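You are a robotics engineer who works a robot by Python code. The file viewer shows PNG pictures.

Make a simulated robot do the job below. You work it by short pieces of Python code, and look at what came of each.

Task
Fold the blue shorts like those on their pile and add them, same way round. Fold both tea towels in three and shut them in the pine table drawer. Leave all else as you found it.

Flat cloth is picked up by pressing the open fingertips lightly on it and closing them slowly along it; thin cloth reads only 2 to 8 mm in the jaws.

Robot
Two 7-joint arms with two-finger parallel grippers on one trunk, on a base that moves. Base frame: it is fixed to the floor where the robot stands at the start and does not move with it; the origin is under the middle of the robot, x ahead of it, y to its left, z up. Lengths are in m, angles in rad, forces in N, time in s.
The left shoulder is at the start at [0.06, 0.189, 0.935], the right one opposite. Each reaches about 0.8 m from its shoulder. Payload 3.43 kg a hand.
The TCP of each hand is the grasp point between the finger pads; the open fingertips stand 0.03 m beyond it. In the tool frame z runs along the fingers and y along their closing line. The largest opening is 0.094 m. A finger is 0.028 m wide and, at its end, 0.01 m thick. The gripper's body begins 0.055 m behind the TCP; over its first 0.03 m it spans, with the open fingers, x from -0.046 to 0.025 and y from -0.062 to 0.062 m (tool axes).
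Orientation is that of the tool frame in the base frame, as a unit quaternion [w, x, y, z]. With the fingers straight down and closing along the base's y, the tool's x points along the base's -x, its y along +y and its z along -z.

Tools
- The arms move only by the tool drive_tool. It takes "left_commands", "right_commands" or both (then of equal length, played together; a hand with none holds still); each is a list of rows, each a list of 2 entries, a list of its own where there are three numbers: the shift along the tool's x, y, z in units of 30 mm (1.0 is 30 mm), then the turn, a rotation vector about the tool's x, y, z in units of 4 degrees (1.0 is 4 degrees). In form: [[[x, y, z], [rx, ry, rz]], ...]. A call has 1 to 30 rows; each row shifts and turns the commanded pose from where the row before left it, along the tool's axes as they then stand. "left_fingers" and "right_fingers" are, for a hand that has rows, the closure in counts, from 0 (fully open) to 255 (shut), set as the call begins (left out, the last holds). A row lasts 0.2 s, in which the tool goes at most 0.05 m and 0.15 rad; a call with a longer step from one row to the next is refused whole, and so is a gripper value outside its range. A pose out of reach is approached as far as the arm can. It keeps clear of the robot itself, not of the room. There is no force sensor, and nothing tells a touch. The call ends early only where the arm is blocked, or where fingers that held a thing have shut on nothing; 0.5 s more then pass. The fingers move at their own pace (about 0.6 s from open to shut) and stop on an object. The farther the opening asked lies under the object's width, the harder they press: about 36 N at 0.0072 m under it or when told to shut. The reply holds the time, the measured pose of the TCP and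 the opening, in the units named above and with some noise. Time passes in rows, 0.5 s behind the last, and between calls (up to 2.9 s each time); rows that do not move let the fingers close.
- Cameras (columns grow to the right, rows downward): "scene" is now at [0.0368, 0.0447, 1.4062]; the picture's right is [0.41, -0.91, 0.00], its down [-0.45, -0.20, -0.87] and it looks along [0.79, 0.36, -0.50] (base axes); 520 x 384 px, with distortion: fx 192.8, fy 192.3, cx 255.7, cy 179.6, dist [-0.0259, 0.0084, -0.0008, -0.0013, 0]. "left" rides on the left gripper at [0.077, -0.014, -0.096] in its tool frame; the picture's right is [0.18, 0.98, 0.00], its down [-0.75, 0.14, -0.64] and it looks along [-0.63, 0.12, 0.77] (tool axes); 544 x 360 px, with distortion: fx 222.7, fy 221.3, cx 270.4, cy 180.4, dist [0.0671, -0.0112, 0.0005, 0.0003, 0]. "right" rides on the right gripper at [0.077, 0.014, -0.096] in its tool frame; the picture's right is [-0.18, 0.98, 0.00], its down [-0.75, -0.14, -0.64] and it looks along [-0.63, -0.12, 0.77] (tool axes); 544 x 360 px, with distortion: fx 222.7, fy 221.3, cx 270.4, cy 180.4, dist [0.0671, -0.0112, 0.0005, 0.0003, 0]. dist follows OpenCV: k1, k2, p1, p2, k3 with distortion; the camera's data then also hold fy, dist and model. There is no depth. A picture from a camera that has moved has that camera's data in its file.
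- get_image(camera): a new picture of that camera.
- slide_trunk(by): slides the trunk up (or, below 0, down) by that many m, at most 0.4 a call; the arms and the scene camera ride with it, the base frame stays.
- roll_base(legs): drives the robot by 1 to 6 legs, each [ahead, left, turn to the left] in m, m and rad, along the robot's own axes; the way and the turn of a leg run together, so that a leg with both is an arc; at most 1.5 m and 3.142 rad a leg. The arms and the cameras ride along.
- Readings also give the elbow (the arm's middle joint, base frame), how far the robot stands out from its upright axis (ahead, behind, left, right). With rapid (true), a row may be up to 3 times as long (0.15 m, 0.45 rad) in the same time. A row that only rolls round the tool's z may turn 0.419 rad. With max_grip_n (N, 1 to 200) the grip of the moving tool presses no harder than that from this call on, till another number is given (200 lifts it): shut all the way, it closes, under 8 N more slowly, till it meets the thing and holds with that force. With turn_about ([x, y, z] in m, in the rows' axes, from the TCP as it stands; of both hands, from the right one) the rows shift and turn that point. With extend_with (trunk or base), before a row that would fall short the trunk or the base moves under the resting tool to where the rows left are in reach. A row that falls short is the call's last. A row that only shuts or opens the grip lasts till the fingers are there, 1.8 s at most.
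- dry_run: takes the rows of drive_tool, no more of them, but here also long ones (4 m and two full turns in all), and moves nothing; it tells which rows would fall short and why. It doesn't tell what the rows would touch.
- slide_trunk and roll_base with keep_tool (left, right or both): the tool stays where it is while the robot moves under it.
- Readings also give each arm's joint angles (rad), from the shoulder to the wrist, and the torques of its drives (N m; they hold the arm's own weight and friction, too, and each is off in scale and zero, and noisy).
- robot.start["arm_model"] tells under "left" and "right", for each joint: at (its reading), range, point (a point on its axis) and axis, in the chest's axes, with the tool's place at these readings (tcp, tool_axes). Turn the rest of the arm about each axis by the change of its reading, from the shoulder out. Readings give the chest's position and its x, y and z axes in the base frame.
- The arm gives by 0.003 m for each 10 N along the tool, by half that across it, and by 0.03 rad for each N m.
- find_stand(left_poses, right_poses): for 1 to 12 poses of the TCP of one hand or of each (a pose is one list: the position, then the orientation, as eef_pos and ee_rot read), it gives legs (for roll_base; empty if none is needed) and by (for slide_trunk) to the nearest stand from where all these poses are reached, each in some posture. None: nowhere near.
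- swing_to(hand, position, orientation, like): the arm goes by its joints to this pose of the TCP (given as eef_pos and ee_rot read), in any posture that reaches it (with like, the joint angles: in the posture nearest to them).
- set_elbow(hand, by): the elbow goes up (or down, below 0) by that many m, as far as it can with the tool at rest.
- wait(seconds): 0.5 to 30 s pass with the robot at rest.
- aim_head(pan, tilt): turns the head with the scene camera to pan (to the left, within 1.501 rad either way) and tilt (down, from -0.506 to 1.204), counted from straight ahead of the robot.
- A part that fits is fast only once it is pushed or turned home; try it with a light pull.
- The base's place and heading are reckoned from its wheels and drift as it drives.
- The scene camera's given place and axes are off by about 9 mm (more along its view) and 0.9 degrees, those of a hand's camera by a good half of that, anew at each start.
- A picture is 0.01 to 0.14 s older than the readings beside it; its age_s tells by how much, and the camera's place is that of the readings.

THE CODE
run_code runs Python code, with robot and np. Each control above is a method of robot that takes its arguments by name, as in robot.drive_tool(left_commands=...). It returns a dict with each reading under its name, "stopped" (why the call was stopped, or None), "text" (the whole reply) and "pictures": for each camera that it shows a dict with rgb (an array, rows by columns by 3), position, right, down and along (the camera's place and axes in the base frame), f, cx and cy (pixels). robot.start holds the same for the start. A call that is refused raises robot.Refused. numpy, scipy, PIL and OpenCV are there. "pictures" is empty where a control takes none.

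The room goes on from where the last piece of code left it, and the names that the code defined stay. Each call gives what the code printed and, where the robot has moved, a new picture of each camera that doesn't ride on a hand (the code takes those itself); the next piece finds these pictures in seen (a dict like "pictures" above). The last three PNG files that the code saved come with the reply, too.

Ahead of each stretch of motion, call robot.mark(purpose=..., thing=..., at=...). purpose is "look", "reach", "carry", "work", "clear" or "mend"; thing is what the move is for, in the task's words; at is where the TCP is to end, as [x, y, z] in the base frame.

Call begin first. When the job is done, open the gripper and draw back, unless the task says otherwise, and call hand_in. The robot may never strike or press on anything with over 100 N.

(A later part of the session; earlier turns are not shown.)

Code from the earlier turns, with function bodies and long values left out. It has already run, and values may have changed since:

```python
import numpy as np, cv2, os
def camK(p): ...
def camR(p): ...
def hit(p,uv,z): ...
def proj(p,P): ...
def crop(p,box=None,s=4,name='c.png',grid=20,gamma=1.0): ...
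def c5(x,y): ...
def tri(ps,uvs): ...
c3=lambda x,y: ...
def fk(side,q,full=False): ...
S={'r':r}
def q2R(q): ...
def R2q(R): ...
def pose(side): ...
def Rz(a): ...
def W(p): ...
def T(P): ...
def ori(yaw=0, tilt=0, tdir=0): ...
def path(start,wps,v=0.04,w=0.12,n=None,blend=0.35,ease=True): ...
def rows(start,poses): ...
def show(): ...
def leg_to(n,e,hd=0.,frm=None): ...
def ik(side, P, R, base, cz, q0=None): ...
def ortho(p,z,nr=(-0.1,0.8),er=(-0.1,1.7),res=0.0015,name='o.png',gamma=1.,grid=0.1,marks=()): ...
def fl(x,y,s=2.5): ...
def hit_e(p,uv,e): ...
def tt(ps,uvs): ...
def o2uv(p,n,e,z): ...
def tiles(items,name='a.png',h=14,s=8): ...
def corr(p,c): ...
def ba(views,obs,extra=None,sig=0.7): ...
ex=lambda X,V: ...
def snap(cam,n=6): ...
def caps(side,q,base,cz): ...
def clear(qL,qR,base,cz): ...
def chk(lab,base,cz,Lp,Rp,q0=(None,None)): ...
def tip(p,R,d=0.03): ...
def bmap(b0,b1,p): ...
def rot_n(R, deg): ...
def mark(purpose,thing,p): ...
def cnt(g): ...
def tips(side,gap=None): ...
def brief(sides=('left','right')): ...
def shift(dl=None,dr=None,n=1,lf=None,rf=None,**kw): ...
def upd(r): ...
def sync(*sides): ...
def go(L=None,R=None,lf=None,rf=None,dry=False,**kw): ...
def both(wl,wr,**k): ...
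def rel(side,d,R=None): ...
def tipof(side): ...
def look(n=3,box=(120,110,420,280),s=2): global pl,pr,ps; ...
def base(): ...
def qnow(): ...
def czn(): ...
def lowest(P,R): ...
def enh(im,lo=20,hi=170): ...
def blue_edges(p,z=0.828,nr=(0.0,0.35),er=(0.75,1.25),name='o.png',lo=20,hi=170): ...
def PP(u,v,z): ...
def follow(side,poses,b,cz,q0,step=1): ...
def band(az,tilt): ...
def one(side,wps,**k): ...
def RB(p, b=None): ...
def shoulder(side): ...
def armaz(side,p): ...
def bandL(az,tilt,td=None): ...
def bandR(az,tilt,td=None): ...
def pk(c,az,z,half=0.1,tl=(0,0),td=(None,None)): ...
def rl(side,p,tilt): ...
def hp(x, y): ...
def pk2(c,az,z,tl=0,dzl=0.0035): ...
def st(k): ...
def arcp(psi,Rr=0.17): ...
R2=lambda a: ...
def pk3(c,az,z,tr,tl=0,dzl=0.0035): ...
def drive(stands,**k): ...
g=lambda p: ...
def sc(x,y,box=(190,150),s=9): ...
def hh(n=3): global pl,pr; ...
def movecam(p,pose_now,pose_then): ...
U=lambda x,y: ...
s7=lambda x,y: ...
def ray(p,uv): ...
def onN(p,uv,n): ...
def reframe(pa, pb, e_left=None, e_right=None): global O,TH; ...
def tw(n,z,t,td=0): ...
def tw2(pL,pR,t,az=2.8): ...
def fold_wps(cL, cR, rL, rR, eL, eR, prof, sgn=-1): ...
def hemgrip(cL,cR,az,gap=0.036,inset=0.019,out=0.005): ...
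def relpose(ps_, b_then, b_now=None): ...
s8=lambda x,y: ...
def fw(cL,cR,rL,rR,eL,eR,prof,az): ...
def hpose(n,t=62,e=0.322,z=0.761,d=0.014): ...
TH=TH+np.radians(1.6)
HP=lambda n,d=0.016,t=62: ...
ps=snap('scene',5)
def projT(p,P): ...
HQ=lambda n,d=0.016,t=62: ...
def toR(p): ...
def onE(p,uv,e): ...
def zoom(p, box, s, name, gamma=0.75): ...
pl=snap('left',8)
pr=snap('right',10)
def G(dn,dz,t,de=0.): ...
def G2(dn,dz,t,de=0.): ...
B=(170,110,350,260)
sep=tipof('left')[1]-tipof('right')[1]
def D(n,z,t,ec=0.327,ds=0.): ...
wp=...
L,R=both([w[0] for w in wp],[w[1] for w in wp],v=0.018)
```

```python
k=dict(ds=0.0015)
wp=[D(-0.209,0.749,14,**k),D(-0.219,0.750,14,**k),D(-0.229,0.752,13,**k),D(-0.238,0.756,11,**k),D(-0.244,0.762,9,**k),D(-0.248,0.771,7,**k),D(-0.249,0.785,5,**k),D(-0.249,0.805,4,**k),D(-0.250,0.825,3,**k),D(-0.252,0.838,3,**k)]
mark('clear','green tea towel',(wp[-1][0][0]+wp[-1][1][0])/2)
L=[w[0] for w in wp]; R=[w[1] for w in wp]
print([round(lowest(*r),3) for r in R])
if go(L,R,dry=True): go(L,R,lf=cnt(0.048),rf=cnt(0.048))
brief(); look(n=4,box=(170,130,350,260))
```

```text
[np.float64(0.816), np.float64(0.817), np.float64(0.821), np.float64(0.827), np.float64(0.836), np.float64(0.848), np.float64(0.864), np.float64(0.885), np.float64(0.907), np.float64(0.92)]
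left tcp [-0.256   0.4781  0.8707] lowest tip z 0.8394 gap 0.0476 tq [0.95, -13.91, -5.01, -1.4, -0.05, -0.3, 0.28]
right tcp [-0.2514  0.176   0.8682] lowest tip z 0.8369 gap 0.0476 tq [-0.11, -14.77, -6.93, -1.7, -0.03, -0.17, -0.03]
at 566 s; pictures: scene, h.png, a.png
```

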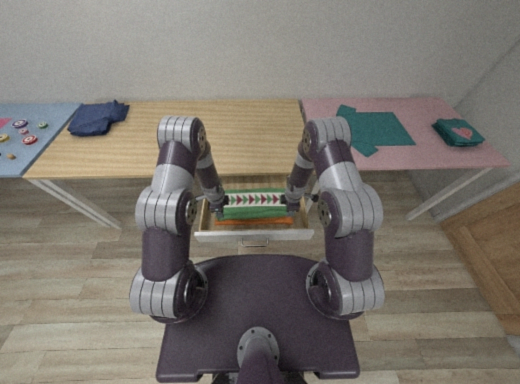

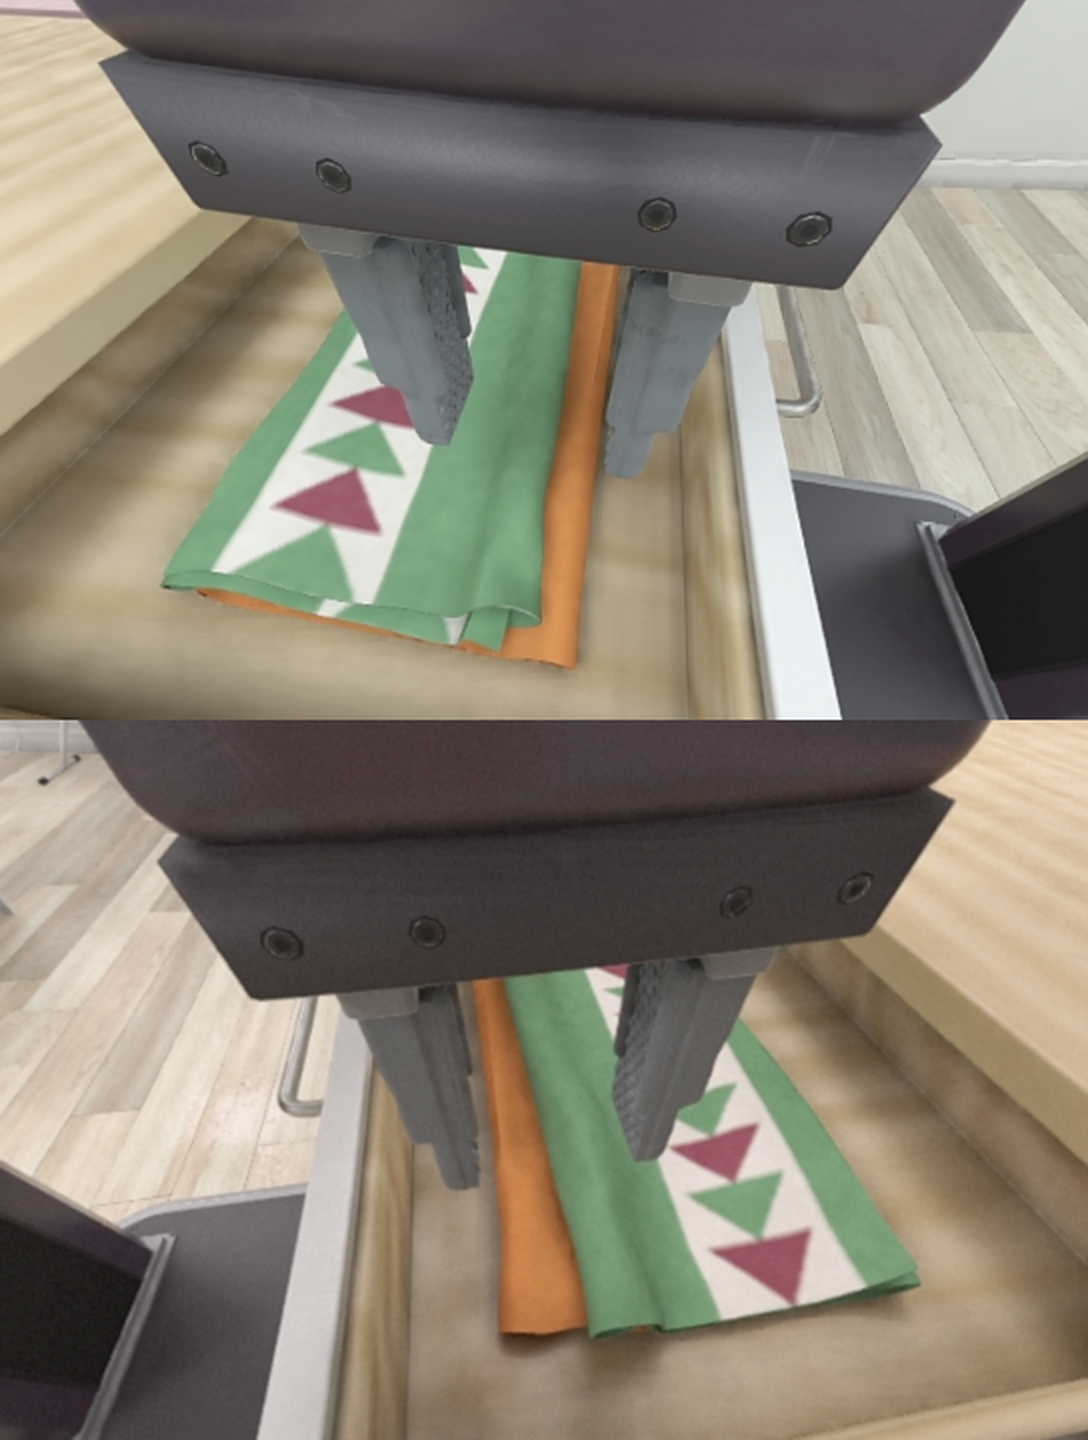

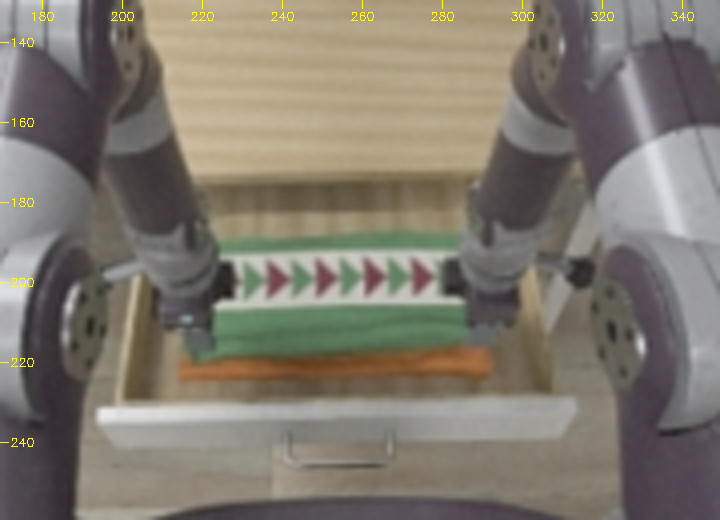

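```python
pl=snap('left',8); pr=snap('right',10)
zoom(pl,(140,500,620,700),6,'a.png'); zoom(pr,(480,460,960,660),6,'b.png',0.6)
print('L',[T(hit(pl,U(*xy),0.738)[0]).round(3) for xy in ((162,585),(540,624),(500,650),(556,450),(582,265),(345,315))])
print('R',[T(hit(pr,U(*xy),0.736)[0]).round(3) for xy in ((590,1337),(918,1284),(560,1190),(505,980),(742,1020))])
ortho(ps,0.738,nr=(-0.4,0.05),er=(0.0,0.66),res=0.0007,name='o.png',grid=0.05)
```

```text
L [array([-0.081,  0.524,  0.738]), array([-0.258,  0.511,  0.738]), array([-0.243,  0.523,  0.738]), array([-0.25 ,  0.426,  0.738]), array([-0.24 ,  0.251,  0.738]), array([-0.072,  0.337,  0.738])]
R [array([-0.23 ,  0.137,  0.736]), array([-0.065,  0.138,  0.736]), array([-0.23 ,  0.208,  0.736]), array([-0.241,  0.397,  0.736]), array([-0.064,  0.331,  0.736])]
at 566 s; pictures: a.png, b.png, o.png
```

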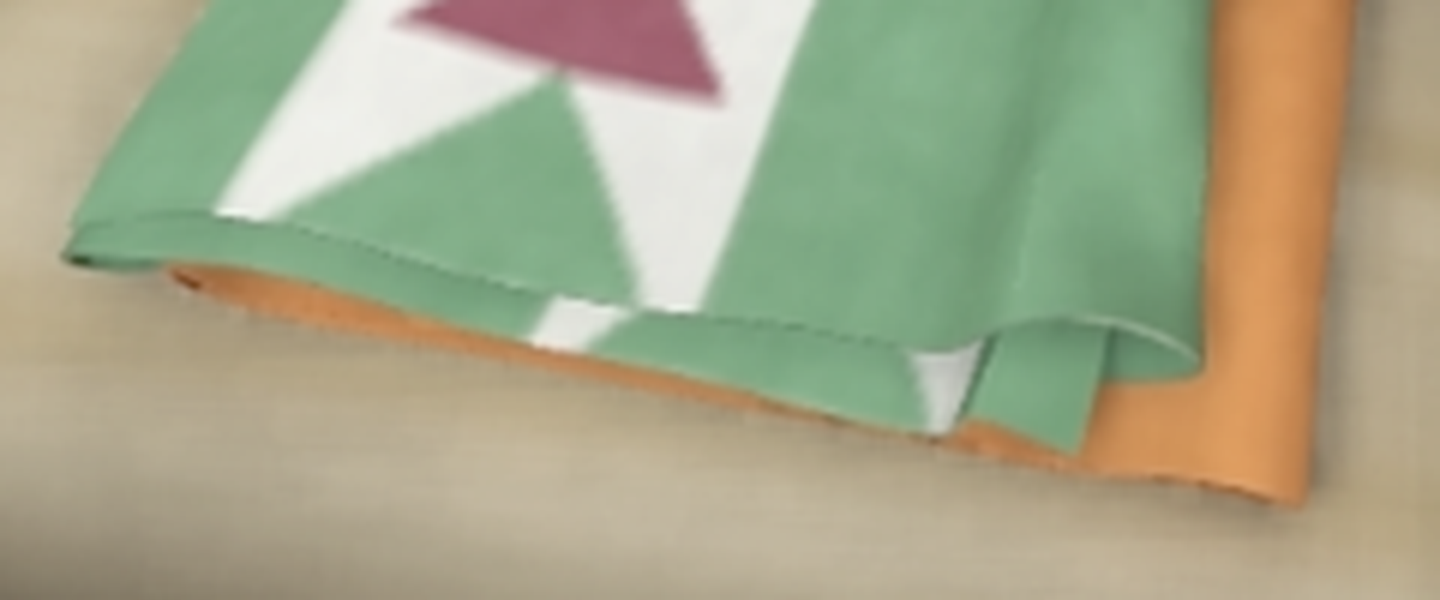

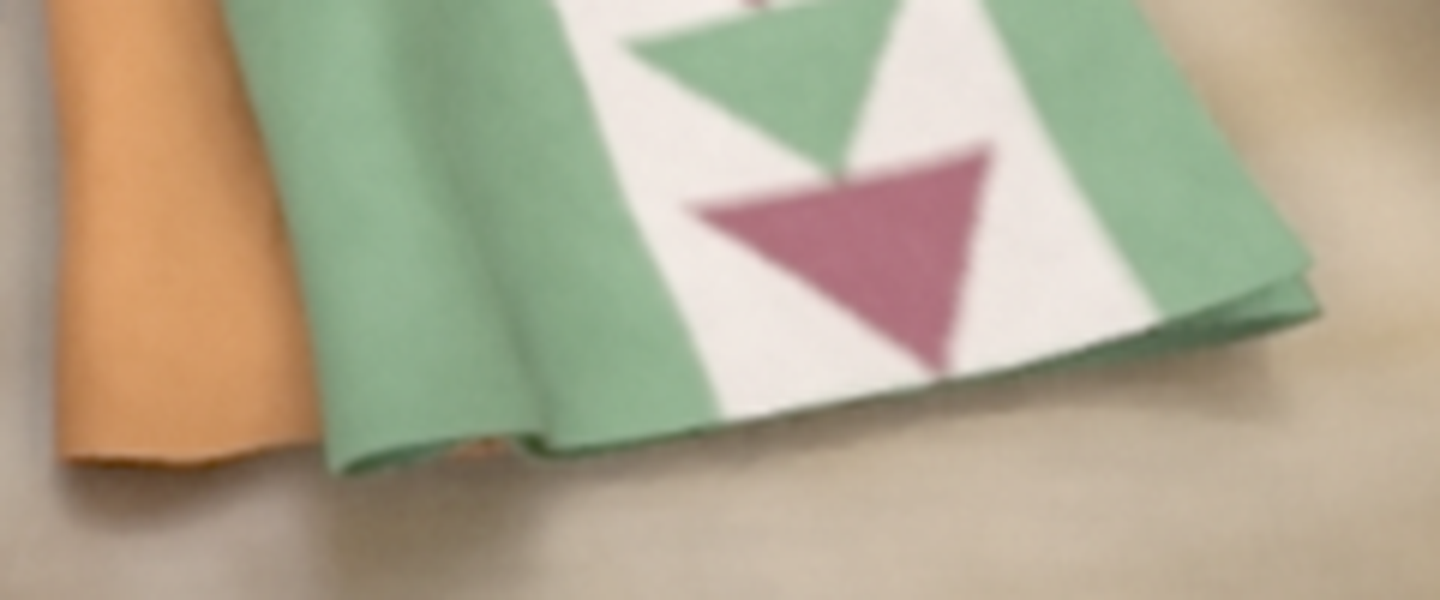

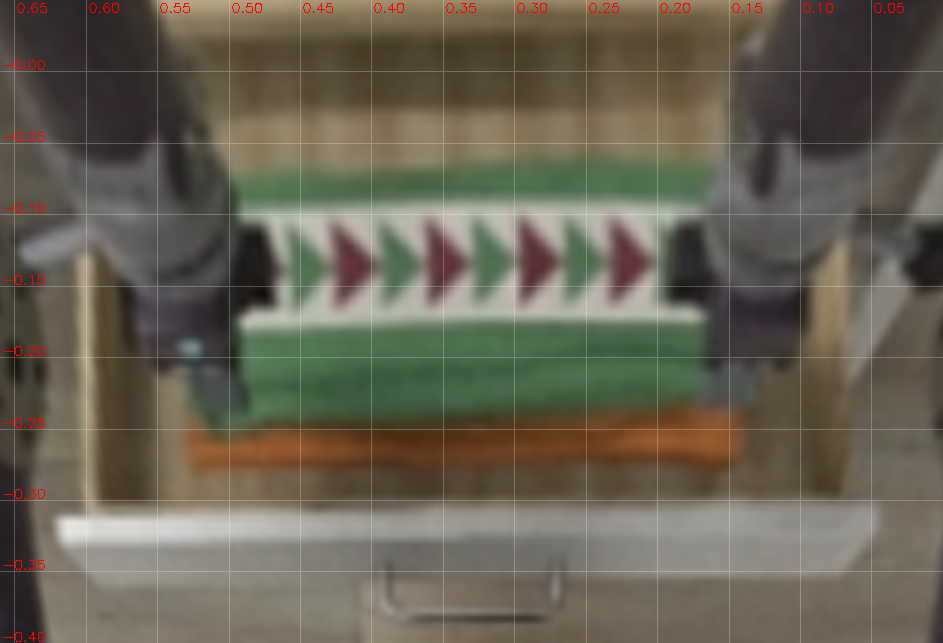

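```python
mark('reach','pine table drawer',hpose(-0.38,t=55,e=0.33,z=0.751,d=0.016)[0])
drive([(-0.748,0.485,0.5)])
look(n=5,box=(200,130,380,260)); brief()
```

```text
[[-0.09, 0.16, 0.0]] [-0.749  0.484  0.76 ]
left tcp [-0.3429  0.641   0.8709] lowest tip z 0.8396 gap 0.0476 tq [0.66, -13.4, -5.0, -1.38, -0.03, -0.18, 0.29]
right tcp [-0.3376  0.3387  0.8676] lowest tip z 0.8364 gap 0.0476 tq [-0.05, -14.24, -7.5, -1.71, 0.12, -0.17, -0.1]
at 568 s; pictures: scene, h.png, a.png
```

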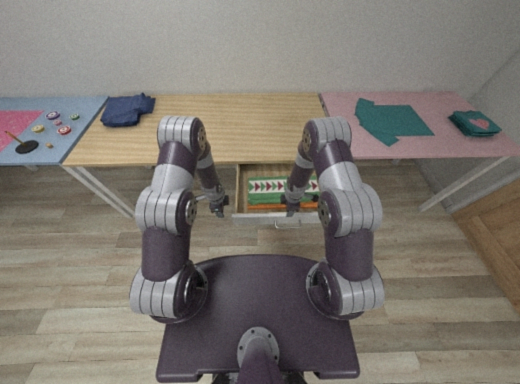

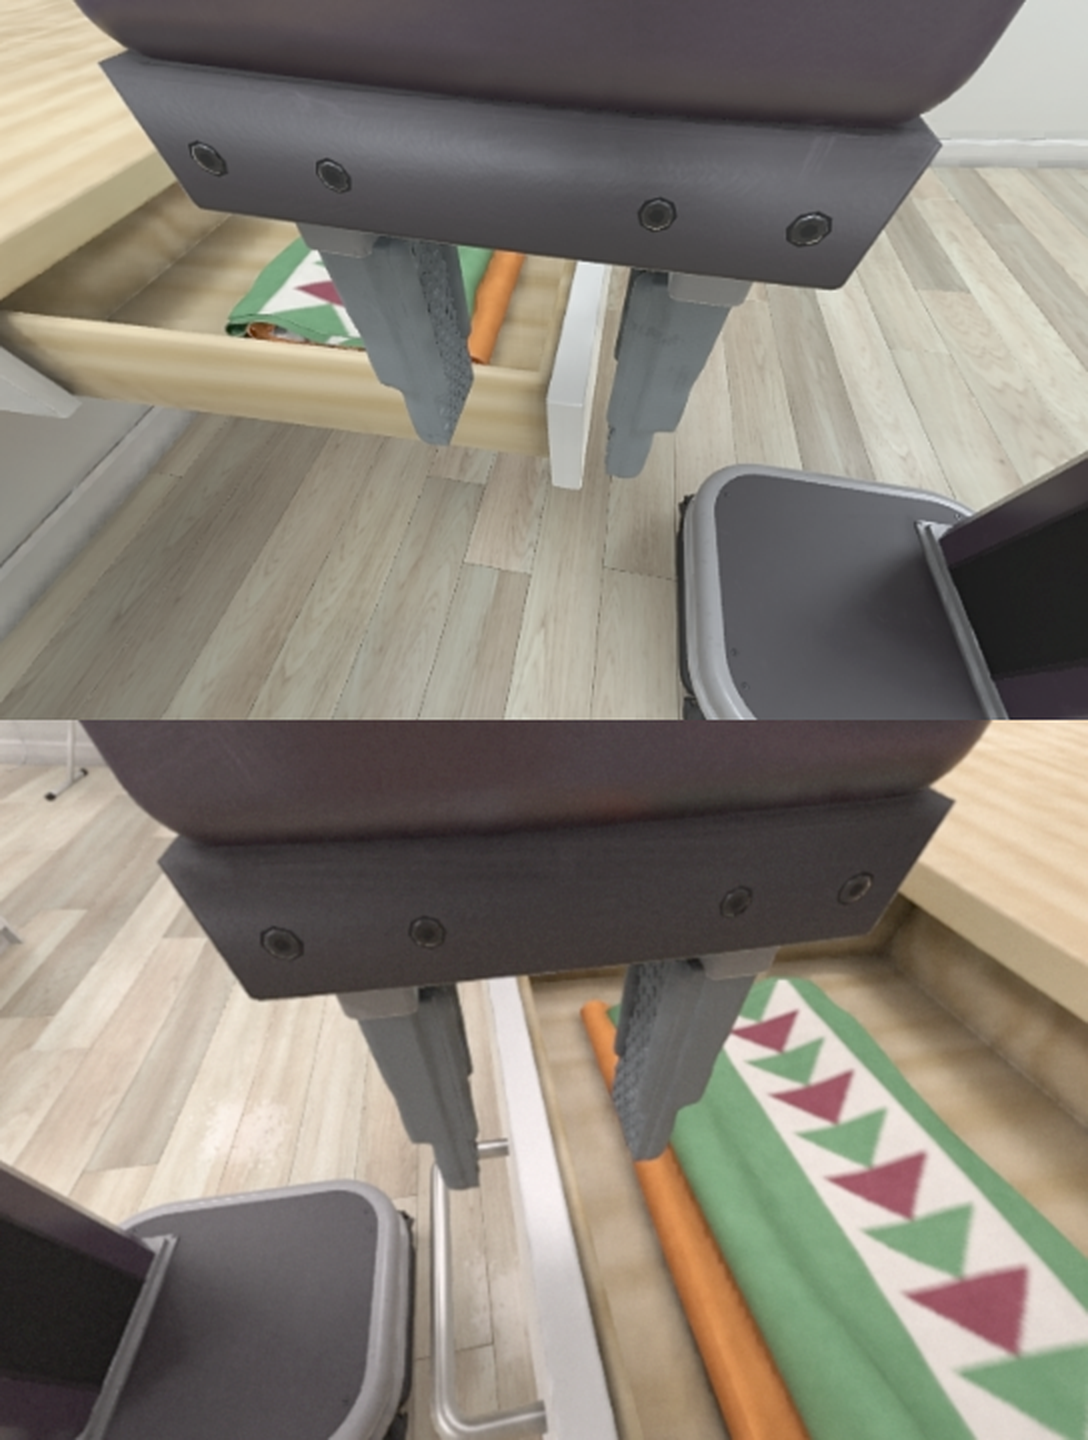

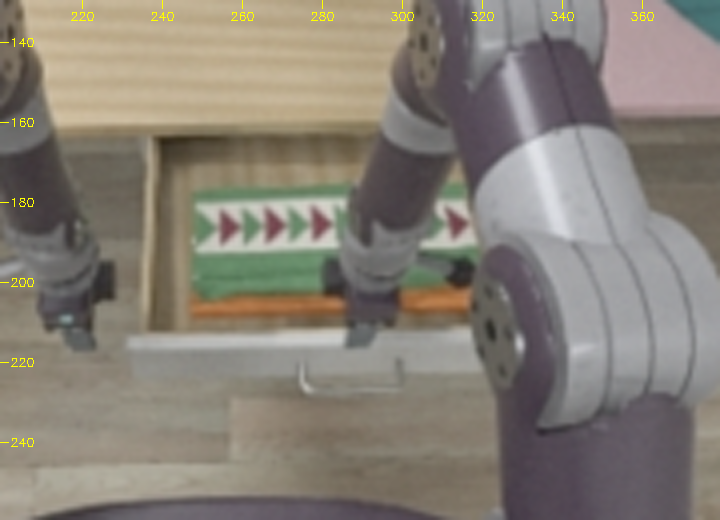

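```python
print('bar',[T(hit(pr,U(*xy),0.752)[0]).round(4) for xy in ((438,1200),(441,1300),(444,1400))])
print('posts',[T(hit(pr,U(*xy),0.752)[0]).round(4) for xy in ((505,1147),(542,1416))])
pf=np.array([T(hit(pr,U(*xy),0.795)[0]) for xy in ((517,980),(560,1210),(612,1436))]); print('panel in',pf.round(4))
sw=np.array([T(hit(pl,U(*xy),0.715)[0]) for xy in ((80,396),(400,436),(548,454))]); print('side',sw.round(4), np.degrees(np.arctan2(*(sw[0]-sw[2])[[1,0]])))
print('panel L',[T(hit(pl,U(*xy),0.795)[0]).round(4) for xy in ((548,402),(583,404),(603,268))])
B=(200,130,380,260)
print('edge',[T(hit(ps,sc(x,y,B,4),0.821)[0]).round(3) for x,y in ((60,128),(380,122))])
ortho(ps,0.821,nr=(-0.2,0.75),er=(-0.3,1.7),res=0.0015,name='o.png')
```

```text
bar [array([-0.3804,  0.3658,  0.752 ]), array([-0.379,  0.32 ,  0.752]), array([-0.3777,  0.2858,  0.752 ])]
posts [array([-0.3448,  0.3919,  0.752 ]), array([-0.3423,  0.2753,  0.752 ])]
panel in [[-0.3278  0.4821  0.795 ]
 [-0.3282  0.334   0.795 ]
 [-0.3254  0.2652  0.795 ]]
side [[ 0.0044  0.5857  0.715 ]
 [-0.2306  0.5819  0.715 ]
 [-0.3286  0.5789  0.715 ]] 1.1758196326217536
panel L [array([-0.3355,  0.5961,  0.795 ]), array([-0.3517,  0.5946,  0.795 ]), array([-0.3491,  0.491 ,  0.795 ])]
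edge [array([-0.027,  0.715,  0.821]), array([-0.019,  0.268,  0.821])]
at 568 s; pictures: o.png
```

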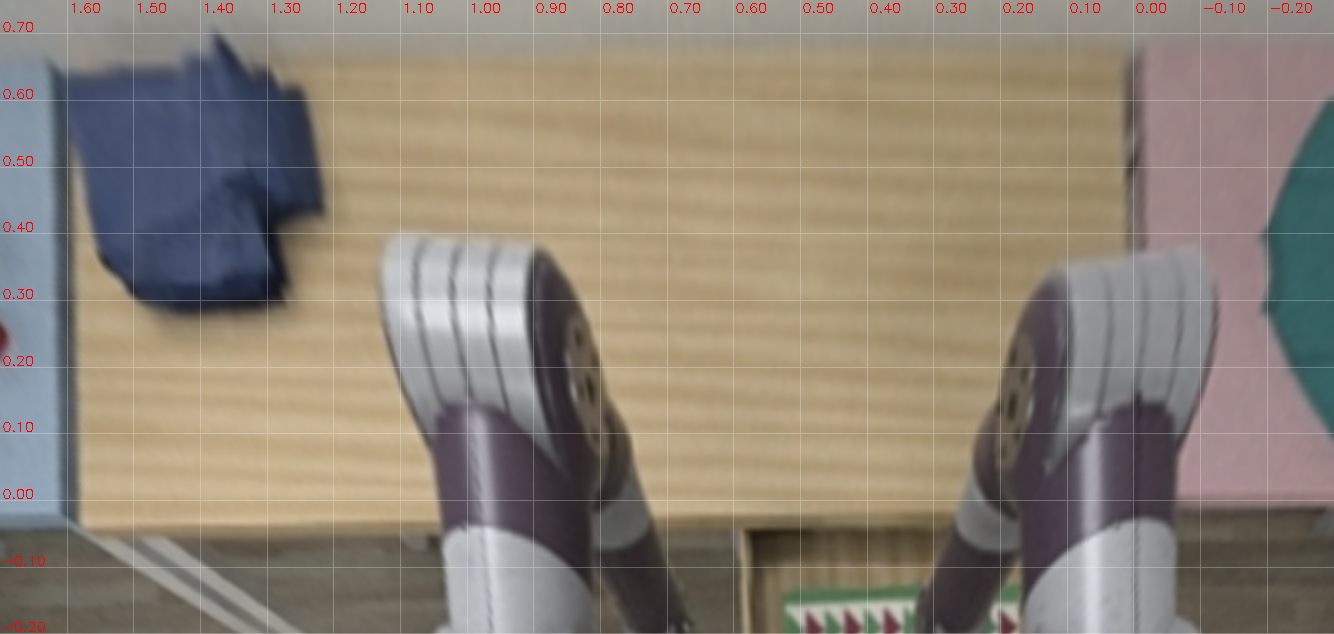

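```python
AZD=1.1
def HC(n,d=0.016,t=60):
    R_=bandR(AZD,t,AZD); e=0.3335+(n+0.381)*np.tan(np.radians(AZD))
    return tip(np.array([n,e,0.7503])+(R_[:,2]@Rz(TH))*d,R_)
nb=-0.381
R=one('right',[tip([-0.385,0.335,0.825],bandR(AZD,18,0)),HC(nb,d=-0.027,t=36),HC(nb,d=0.0,t=50),HC(nb,t=60)],v=0.024,w=0.11,blend=0.25)
mark('reach','pine table drawer',R[-1][0])
push=[HC(n) for n in np.linspace(nb,-0.038,12)]
print(len(R))
if go(None,R+push,dry=True):
    go(None,R,rf=cnt(0.034)); hh()
    print(T(pose('right')[0]))
```

```text
11
DRY: right hand would fall short: row 3, 5, 6, 9, 10, 11, 13, 14 (row 3: joint 3 at its end (1 is at the shoulder); short by 0.008 m and 0.035 rad; another posture of the arm reaches the last pose; with extend_with the robot looks for a place from which the rows are in reach)
at 568 s; pictures: scene
```

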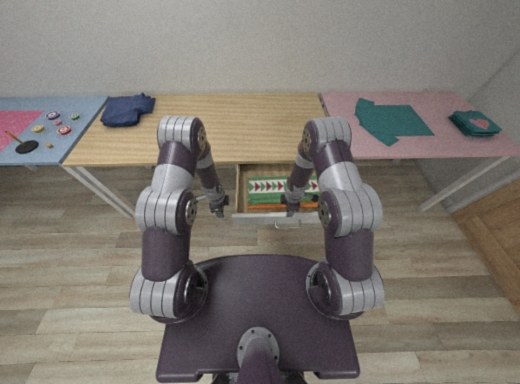

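```python
print(qnow(),czn(),S['r']['right_elbow'])
am=robot.start['arm_model']['right']
print([(j['range']) for j in (am['joints'] if 'joints' in am else [])] or am)
_=follow('right',R+push,base(),czn(),qnow()[1])
```

```text
(array([-0.101,  0.88 ,  0.127,  2.046, -0.077,  0.033, -1.391]), array([-0.122,  0.78 ,  0.335,  1.904, -0.108,  0.07 , -1.346])) 1.186 [0.393, 0.608, 1.3381]
{'at': [-0.61785, 0.16755, 0.26983, 1.82911, 0.00157, 0.86708, 0.61226], 'range': [[-2.25147, 2.25147], [-0.31416, 2.70526], [-0.45379, 1.65806], [0.03491, 2.56563], [-2.86234, 2.86234], [-2.00713, 0.95993], [-3.00197, 3.00197]], 'point': [[0.059, -0.1898, -0.0998], [0.0589, -0.19, 0.0002], [0.0803, -0.1748, 0.1568], [0.1605, -0.1178, 0.2861], [0.2328, -0.0664, 0.2574], [0.3481, 0.0155, 0.1398], [0.3486, 0.016, 0.0698]], 'axis': [[0.0012, 0.0012, -1.0], [-0.5792, 0.8152, 0.0003], [-0.5792, 0.8152, 0.0003], [-0.5792, 0.8152, 0.0003], [0.6265, 0.4454, -0.6396], [-0.5784, 0.8157, 0.0015], [0.0071, 0.0068, -1.0]], 'slides': [False, False, False, False, False, False, False], 'tcp': [0.3495, 0.0169, -0.0652], 'tool_axes': [[-1.0, -0.0046, -0.0071], [-0.0046, 1.0, 0.0068], [0.0071, 0.0068, -1.0]]}
0 [-0.35  0.34  0.87] [-0.12  0.88  0.15  2.06  0.24 -0.05 -1.69] 0.000 0.00
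1 [-0.37  0.34  0.86] [-0.13  0.85  0.23  2.14  0.1  -0.27 -1.54] 0.000 0.00
2 [-0.39  0.34  0.85] [-0.15  0.84  0.33  2.22  0.09 -0.53 -1.51] 0.000 0.00
3 [-0.4   0.33  0.84] [-0.17  0.89  0.42  2.22  0.1  -0.78 -1.49] 0.000 0.00
4 [-0.41  0.33  0.82] [-0.19  0.98  0.51  2.17  0.11 -1.01 -1.47] 0.000 0.00
5 [-0.41  0.33  0.8 ] [-0.21  1.08  0.59  2.1   0.12 -1.22 -1.45] 0.000 0.00
6 [-0.41  0.33  0.79] [-0.23  1.17  0.64  2.01  0.15 -1.38 -1.43] 0.000 0.00
7 [-0.41  0.33  0.78] [-0.25  1.26  0.67  1.92  0.17 -1.5  -1.41] 0.000 0.00
8 [-0.4   0.33  0.77] [-0.26  1.35  0.69  1.82  0.2  -1.61 -1.4 ] 0.000 0.00
9 [-0.4   0.33  0.76] [-0.27  1.42  0.7   1.74  0.23 -1.69 -1.4 ] 0.000 0.00
10 [-0.39  0.33  0.76] [-0.28  1.46  0.7   1.69  0.24 -1.73 -1.39] 0.000 0.00
11 [-0.39  0.33  0.76] [-0.28  1.46  0.7   1.69  0.24 -1.73 -1.39] 0.000 0.00
12 [-0.36  0.33  0.76] [-0.22  1.43  0.65  1.67  0.19 -1.65 -1.45] 0.000 0.00
13 [-0.33  0.33  0.76] [-0.19  1.41  0.6   1.65  0.16 -1.55 -1.48] 0.000 0.00
14 [-0.3   0.34  0.76] [-0.16  1.41  0.54  1.61  0.13 -1.46 -1.51] 0.000 0.00
15 [-0.27  0.34  0.76] [-0.14  1.41  0.49  1.56  0.12 -1.36 -1.53] 0.000 0.00
16 [-0.24  0.34  0.76] [-0.13  1.42  0.44  1.5   0.11 -1.26 -1.55] 0.000 0.00
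17 [-0.21  0.34  0.76] [-0.11  1.45  0.38  1.43  0.1  -1.16 -1.56] 0.000 0.00
18 [-0.17  0.34  0.76] [-0.1   1.48  0.32  1.34  0.1  -1.05 -1.57] 0.000 0.00
19 [-0.14  0.34  0.76] [-0.1   1.53  0.26  1.25  0.1  -0.94 -1.58] 0.000 0.00
20 [-0.11  0.34  0.76] [-0.09  1.59  0.19  1.14  0.1  -0.83 -1.6 ] 0.000 0.00
21 [-0.08  0.34  0.76] [-0.08  1.67  0.12  1.    0.1  -0.7  -1.61] 0.000 0.00
22 [-0.05  0.34  0.76] [-0.08  1.79  0.02  0.82  0.12 -0.54 -1.64] 0.000 0.00
at 568 s; pictures: none, as the robot has not moved
```

```python
cands={
'slow':dict(w=[tip([-0.385,0.335,0.825],bandR(AZD,18,0)),HC(nb,d=-0.027,t=36),HC(nb,d=0.0,t=50),HC(nb,t=60)],v=0.016,ww=0.07),
'steep':dict(w=[tip([-0.385,0.335,0.82],bandR(AZD,8,0)),HC(nb,d=-0.02,t=18),HC(nb,d=0.002,t=30),HC(nb,d=0.014,t=42)],v=0.02,ww=0.08),
'steep2':dict(w=[tip([-0.384,0.335,0.81],bandR(AZD,3,0)),HC(nb,d=-0.015,t=8),HC(nb,d=0.012,t=22)],v=0.02,ww=0.08),
'tiltfirst':dict(w=[tip([-0.335,0.335,0.83],bandR(AZD,30,0)),tip([-0.385,0.335,0.81],bandR(AZD,38,0)),HC(nb,d=-0.025,t=42),HC(nb,t=55)],v=0.02,ww=0.1)}
for k,c in cands.items():
    Rk=one('right',c['w'],v=c['v'],w=c['ww'],blend=0.25)
    print(k,len(Rk),go(None,Rk,dry=True))
```

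```text
slow 16 True
steep 13 True
DRY: right hand would fall short: row 7, 10 (row 7: joint 3 at its end (1 is at the shoulder); short by 0.005 m and 0.035 rad; another posture of the arm reaches the last pose; with extend_with the robot looks for a place from which the rows are in reach)
steep2 10 False
tiltfirst 14 True
at 568 s; pictures: scene
```

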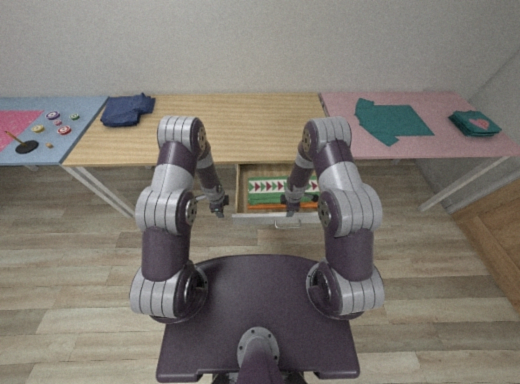

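```python
c=cands['slow']; R=one('right',c['w'],v=c['v'],w=c['ww'],blend=0.25)
push=[HC(n) for n in np.linspace(nb,-0.038,15)[1:]]
print('with push',go(None,R+push,dry=True))
go(None,R,rf=cnt(0.034)); hh(); brief(('right',)); print(qnow()[1])
```

```text
with push True
right tcp [-0.3933  0.3339  0.7575] lowest tip z 0.7279 gap 0.0336 tq [-0.37, -11.82, -1.94, 2.03, 0.31, -1.18, -0.05]
[-0.305  1.613  0.447  1.855  0.264 -1.794 -1.361]
at 572 s; pictures: scene, h.png
```

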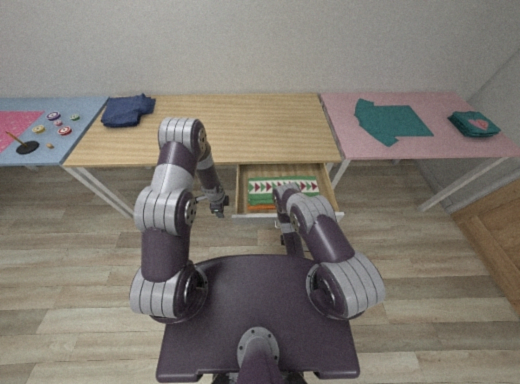

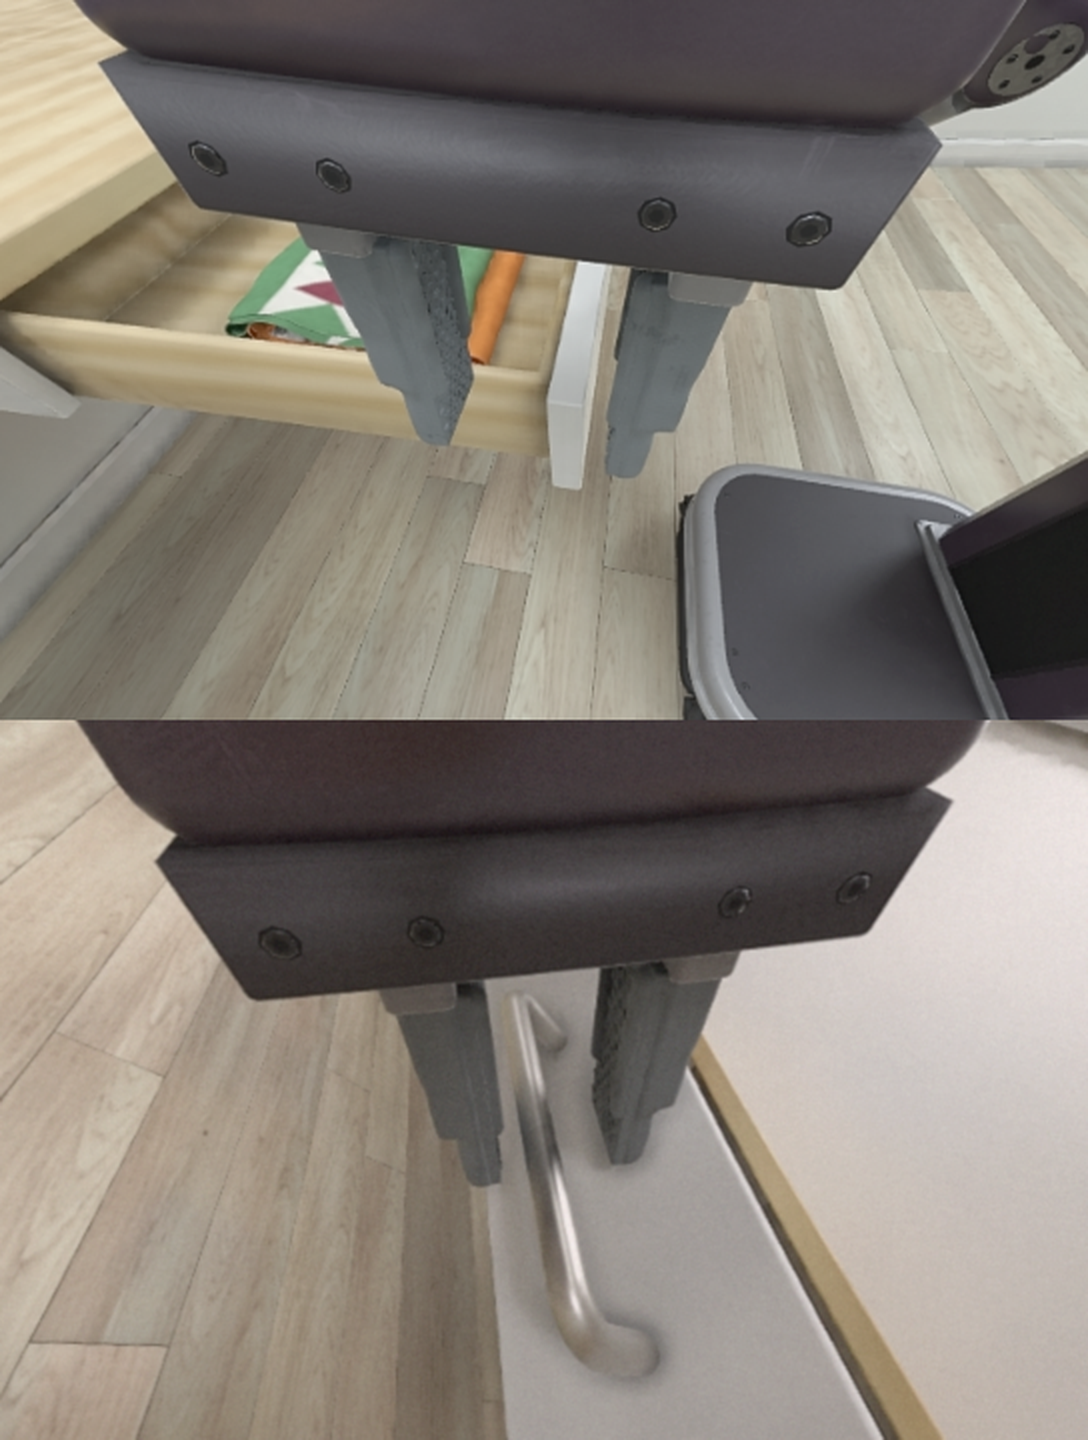

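```python
ps=snap('scene',8); crop(ps,(225,155,345,225),10,'a.png',gamma=0.85)
mark('work','pine table drawer',HC(-0.053)[0])
go(None,[HC(nb)]*2,rf=255,max_grip_n=40)
brief(('right',))
steps=[0.005,0.009,0.014,0.019,0.022,0.024,0.024,0.024,0.024,0.024,0.024,0.024,0.022,0.02,0.017,0.013,0.01,0.007,0.005]
ns=nb+np.cumsum(steps); print(ns[-1])
P_=[HC(n) for n in ns]
if go(None,P_,dry=True): go(None,P_)
brief(('right',)); hh()
```

```text
right off aim by [-0.0032  0.     -0.0033]
right tcp [-0.3963  0.3333  0.754 ] lowest tip z 0.7345 gap 0.0096 tq [1.01, -18.59, -6.34, 0.62, 0.93, -4.37, -0.08]
-0.04999999999999999
right off aim by [-0.0078  0.     -0.0007]
right tcp [-0.0699  0.3397  0.7566] lowest tip z 0.7371 gap 0.0096 tq [0.67, -24.07, -13.77, -8.69, -0.08, -2.22, 0.17]
at 577 s; pictures: scene, a.png, h.png
```

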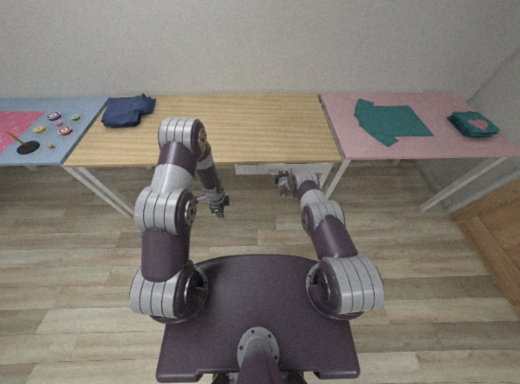

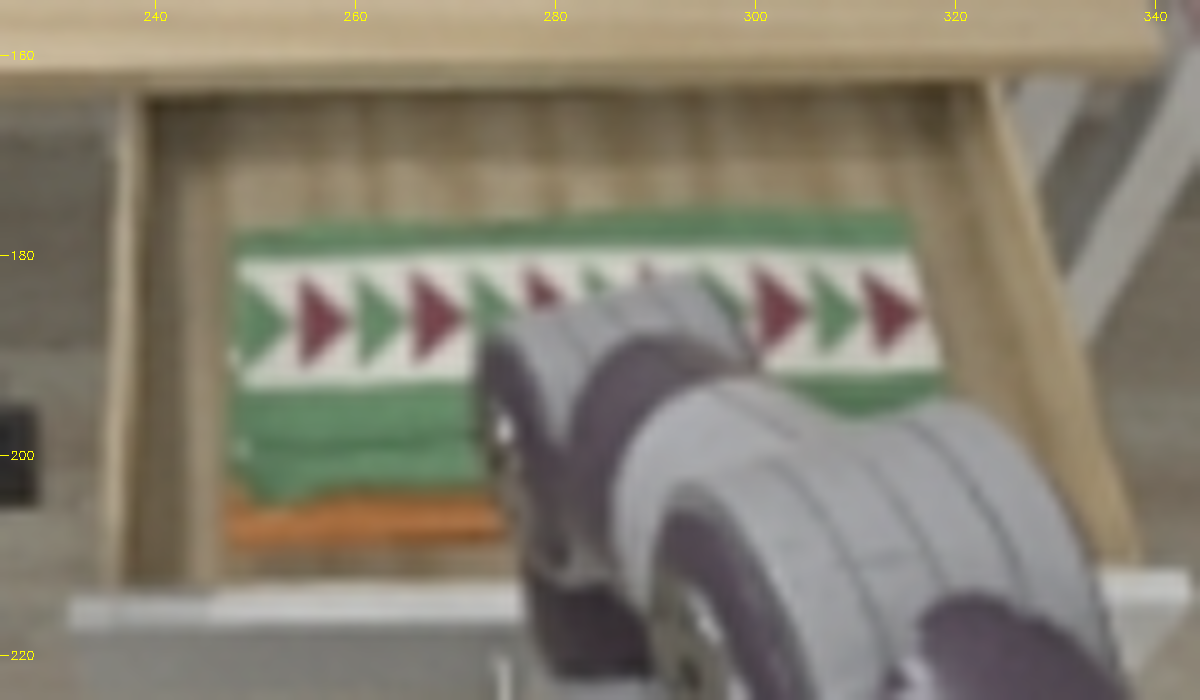

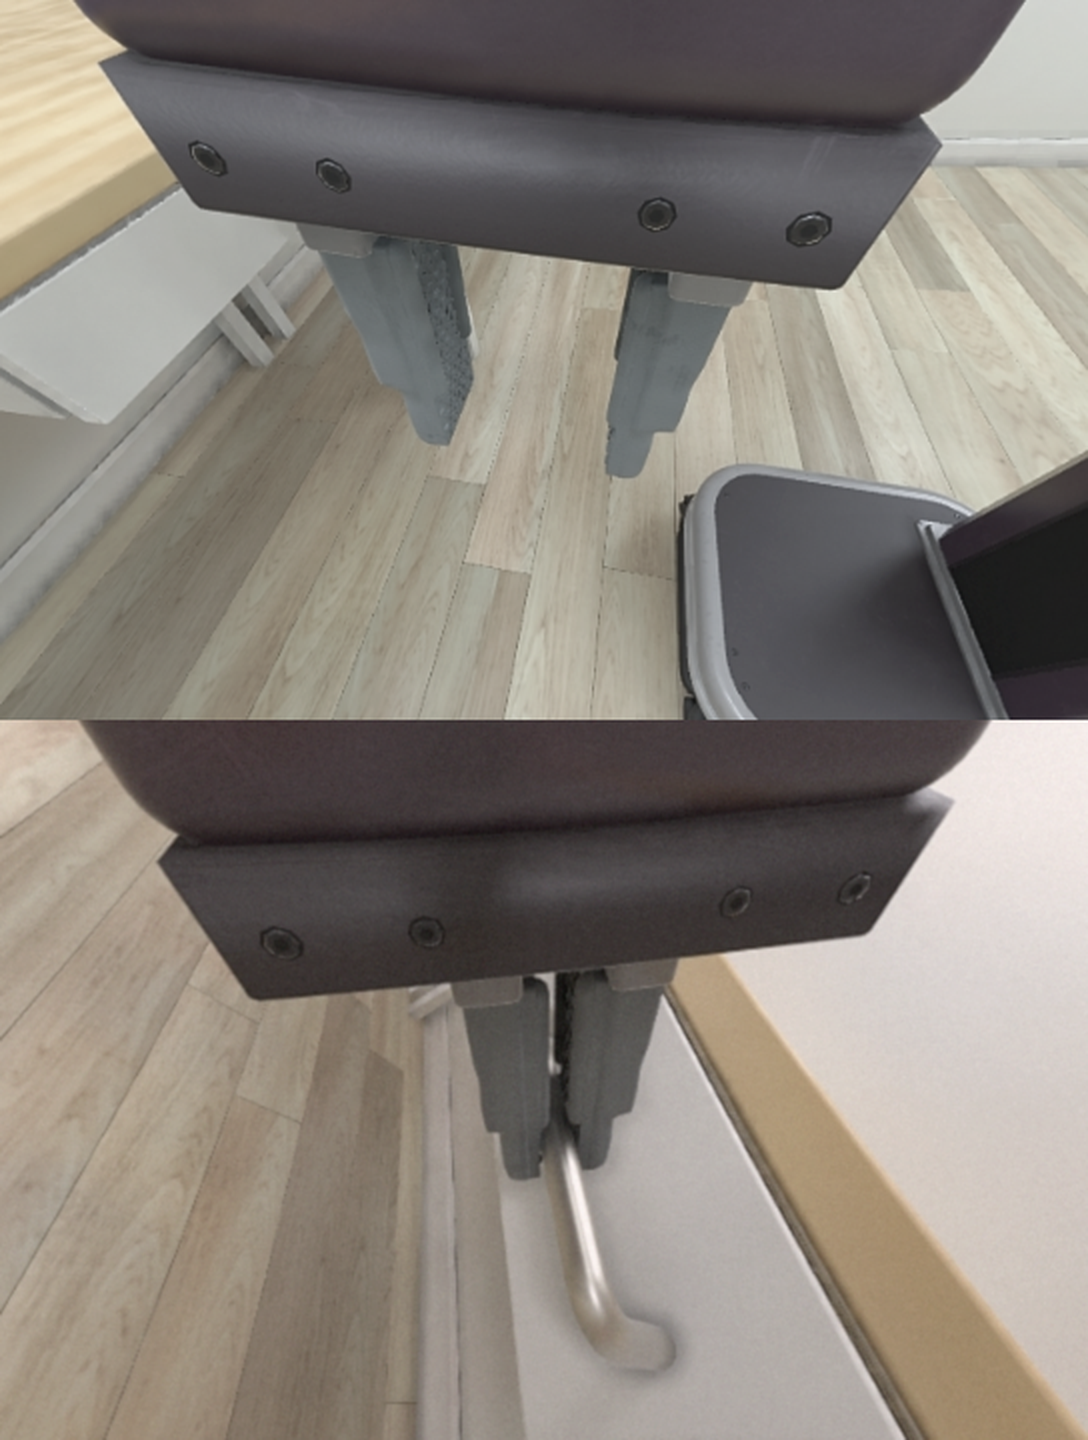

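```python
n=-0.050
for k in range(3):
    n0=T(pose('right')[0])[0]
    ok=go(None,[HC(n+0.0025),HC(n+0.005)]); n+=0.005
    mv=T(pose('right')[0])[0]-n0
    print(ok,round(n,3),'moved %.4f'%mv,S['r']['right_joint torques'])
    if not ok or mv<0.003: break
brief(('right',)); hh()
```

```text
right off aim by [-0.0087 -0.0002 -0.0006]
True -0.045 moved 0.0040 [0.94, -24.91, -15.16, -9.11, -0.09, -2.43, 0.15]
right off aim by [-0.0136 -0.0003 -0.0006]
True -0.04 moved 0.0001 [0.78, -26.76, -18.13, -12.5, -0.05, -2.87, 0.03]
right tcp [-0.0658  0.3395  0.7567] lowest tip z 0.7371 gap 0.0096 tq [0.78, -26.76, -18.13, -12.5, -0.05, -2.87, 0.03]
at 579 s; pictures: scene, h.png
```

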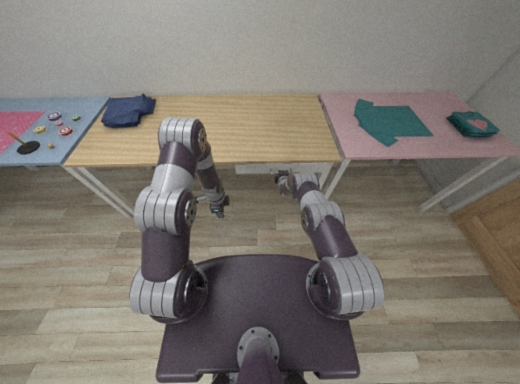

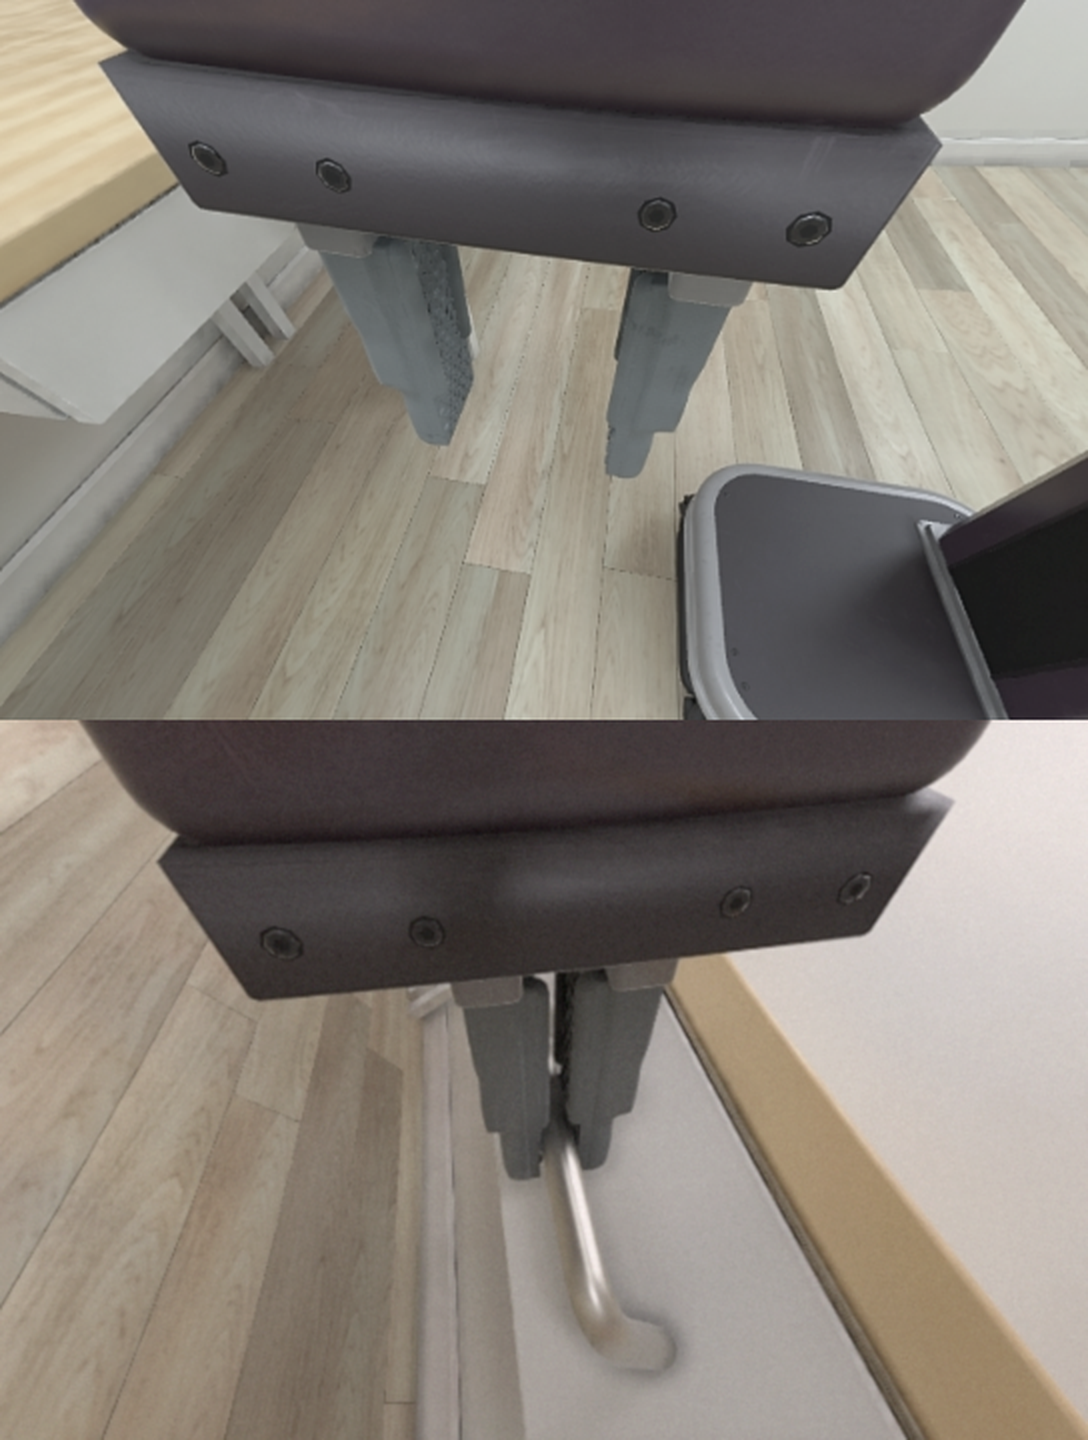

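```python
nb=-0.0528
back=tip([-0.22,0.31,0.85],bandR(AZD,35,0))
mark('clear','pine table drawer',back[0])
R0=[HC(-0.047),HC(nb)]
R1=[HC(nb),HC(nb)]+path(HC(nb),[HC(nb,d=-0.035,t=59),back],v=0.028,w=0.08,blend=0.25)
if go(None,R0+R1,dry=True):
    go(None,R0); go(None,R1,rf=cnt(0.04))
brief(); look(n=6,box=(90,80,350,200))
crop(ps,(92,85,172,137),14,'b.png',gamma=0.6)
```

```text
left tcp [-0.343   0.641   0.8708] lowest tip z 0.8395 gap 0.0476 tq [0.97, -13.72, -5.21, -1.34, 0.0, -0.32, 0.3]
right tcp [-0.2366  0.3108  0.8752] lowest tip z 0.8391 gap 0.0396 tq [-0.14, -15.03, -7.46, -2.01, 0.06, -0.68, -0.09]
at 582 s; pictures: scene, h.png, a.png, b.png
```

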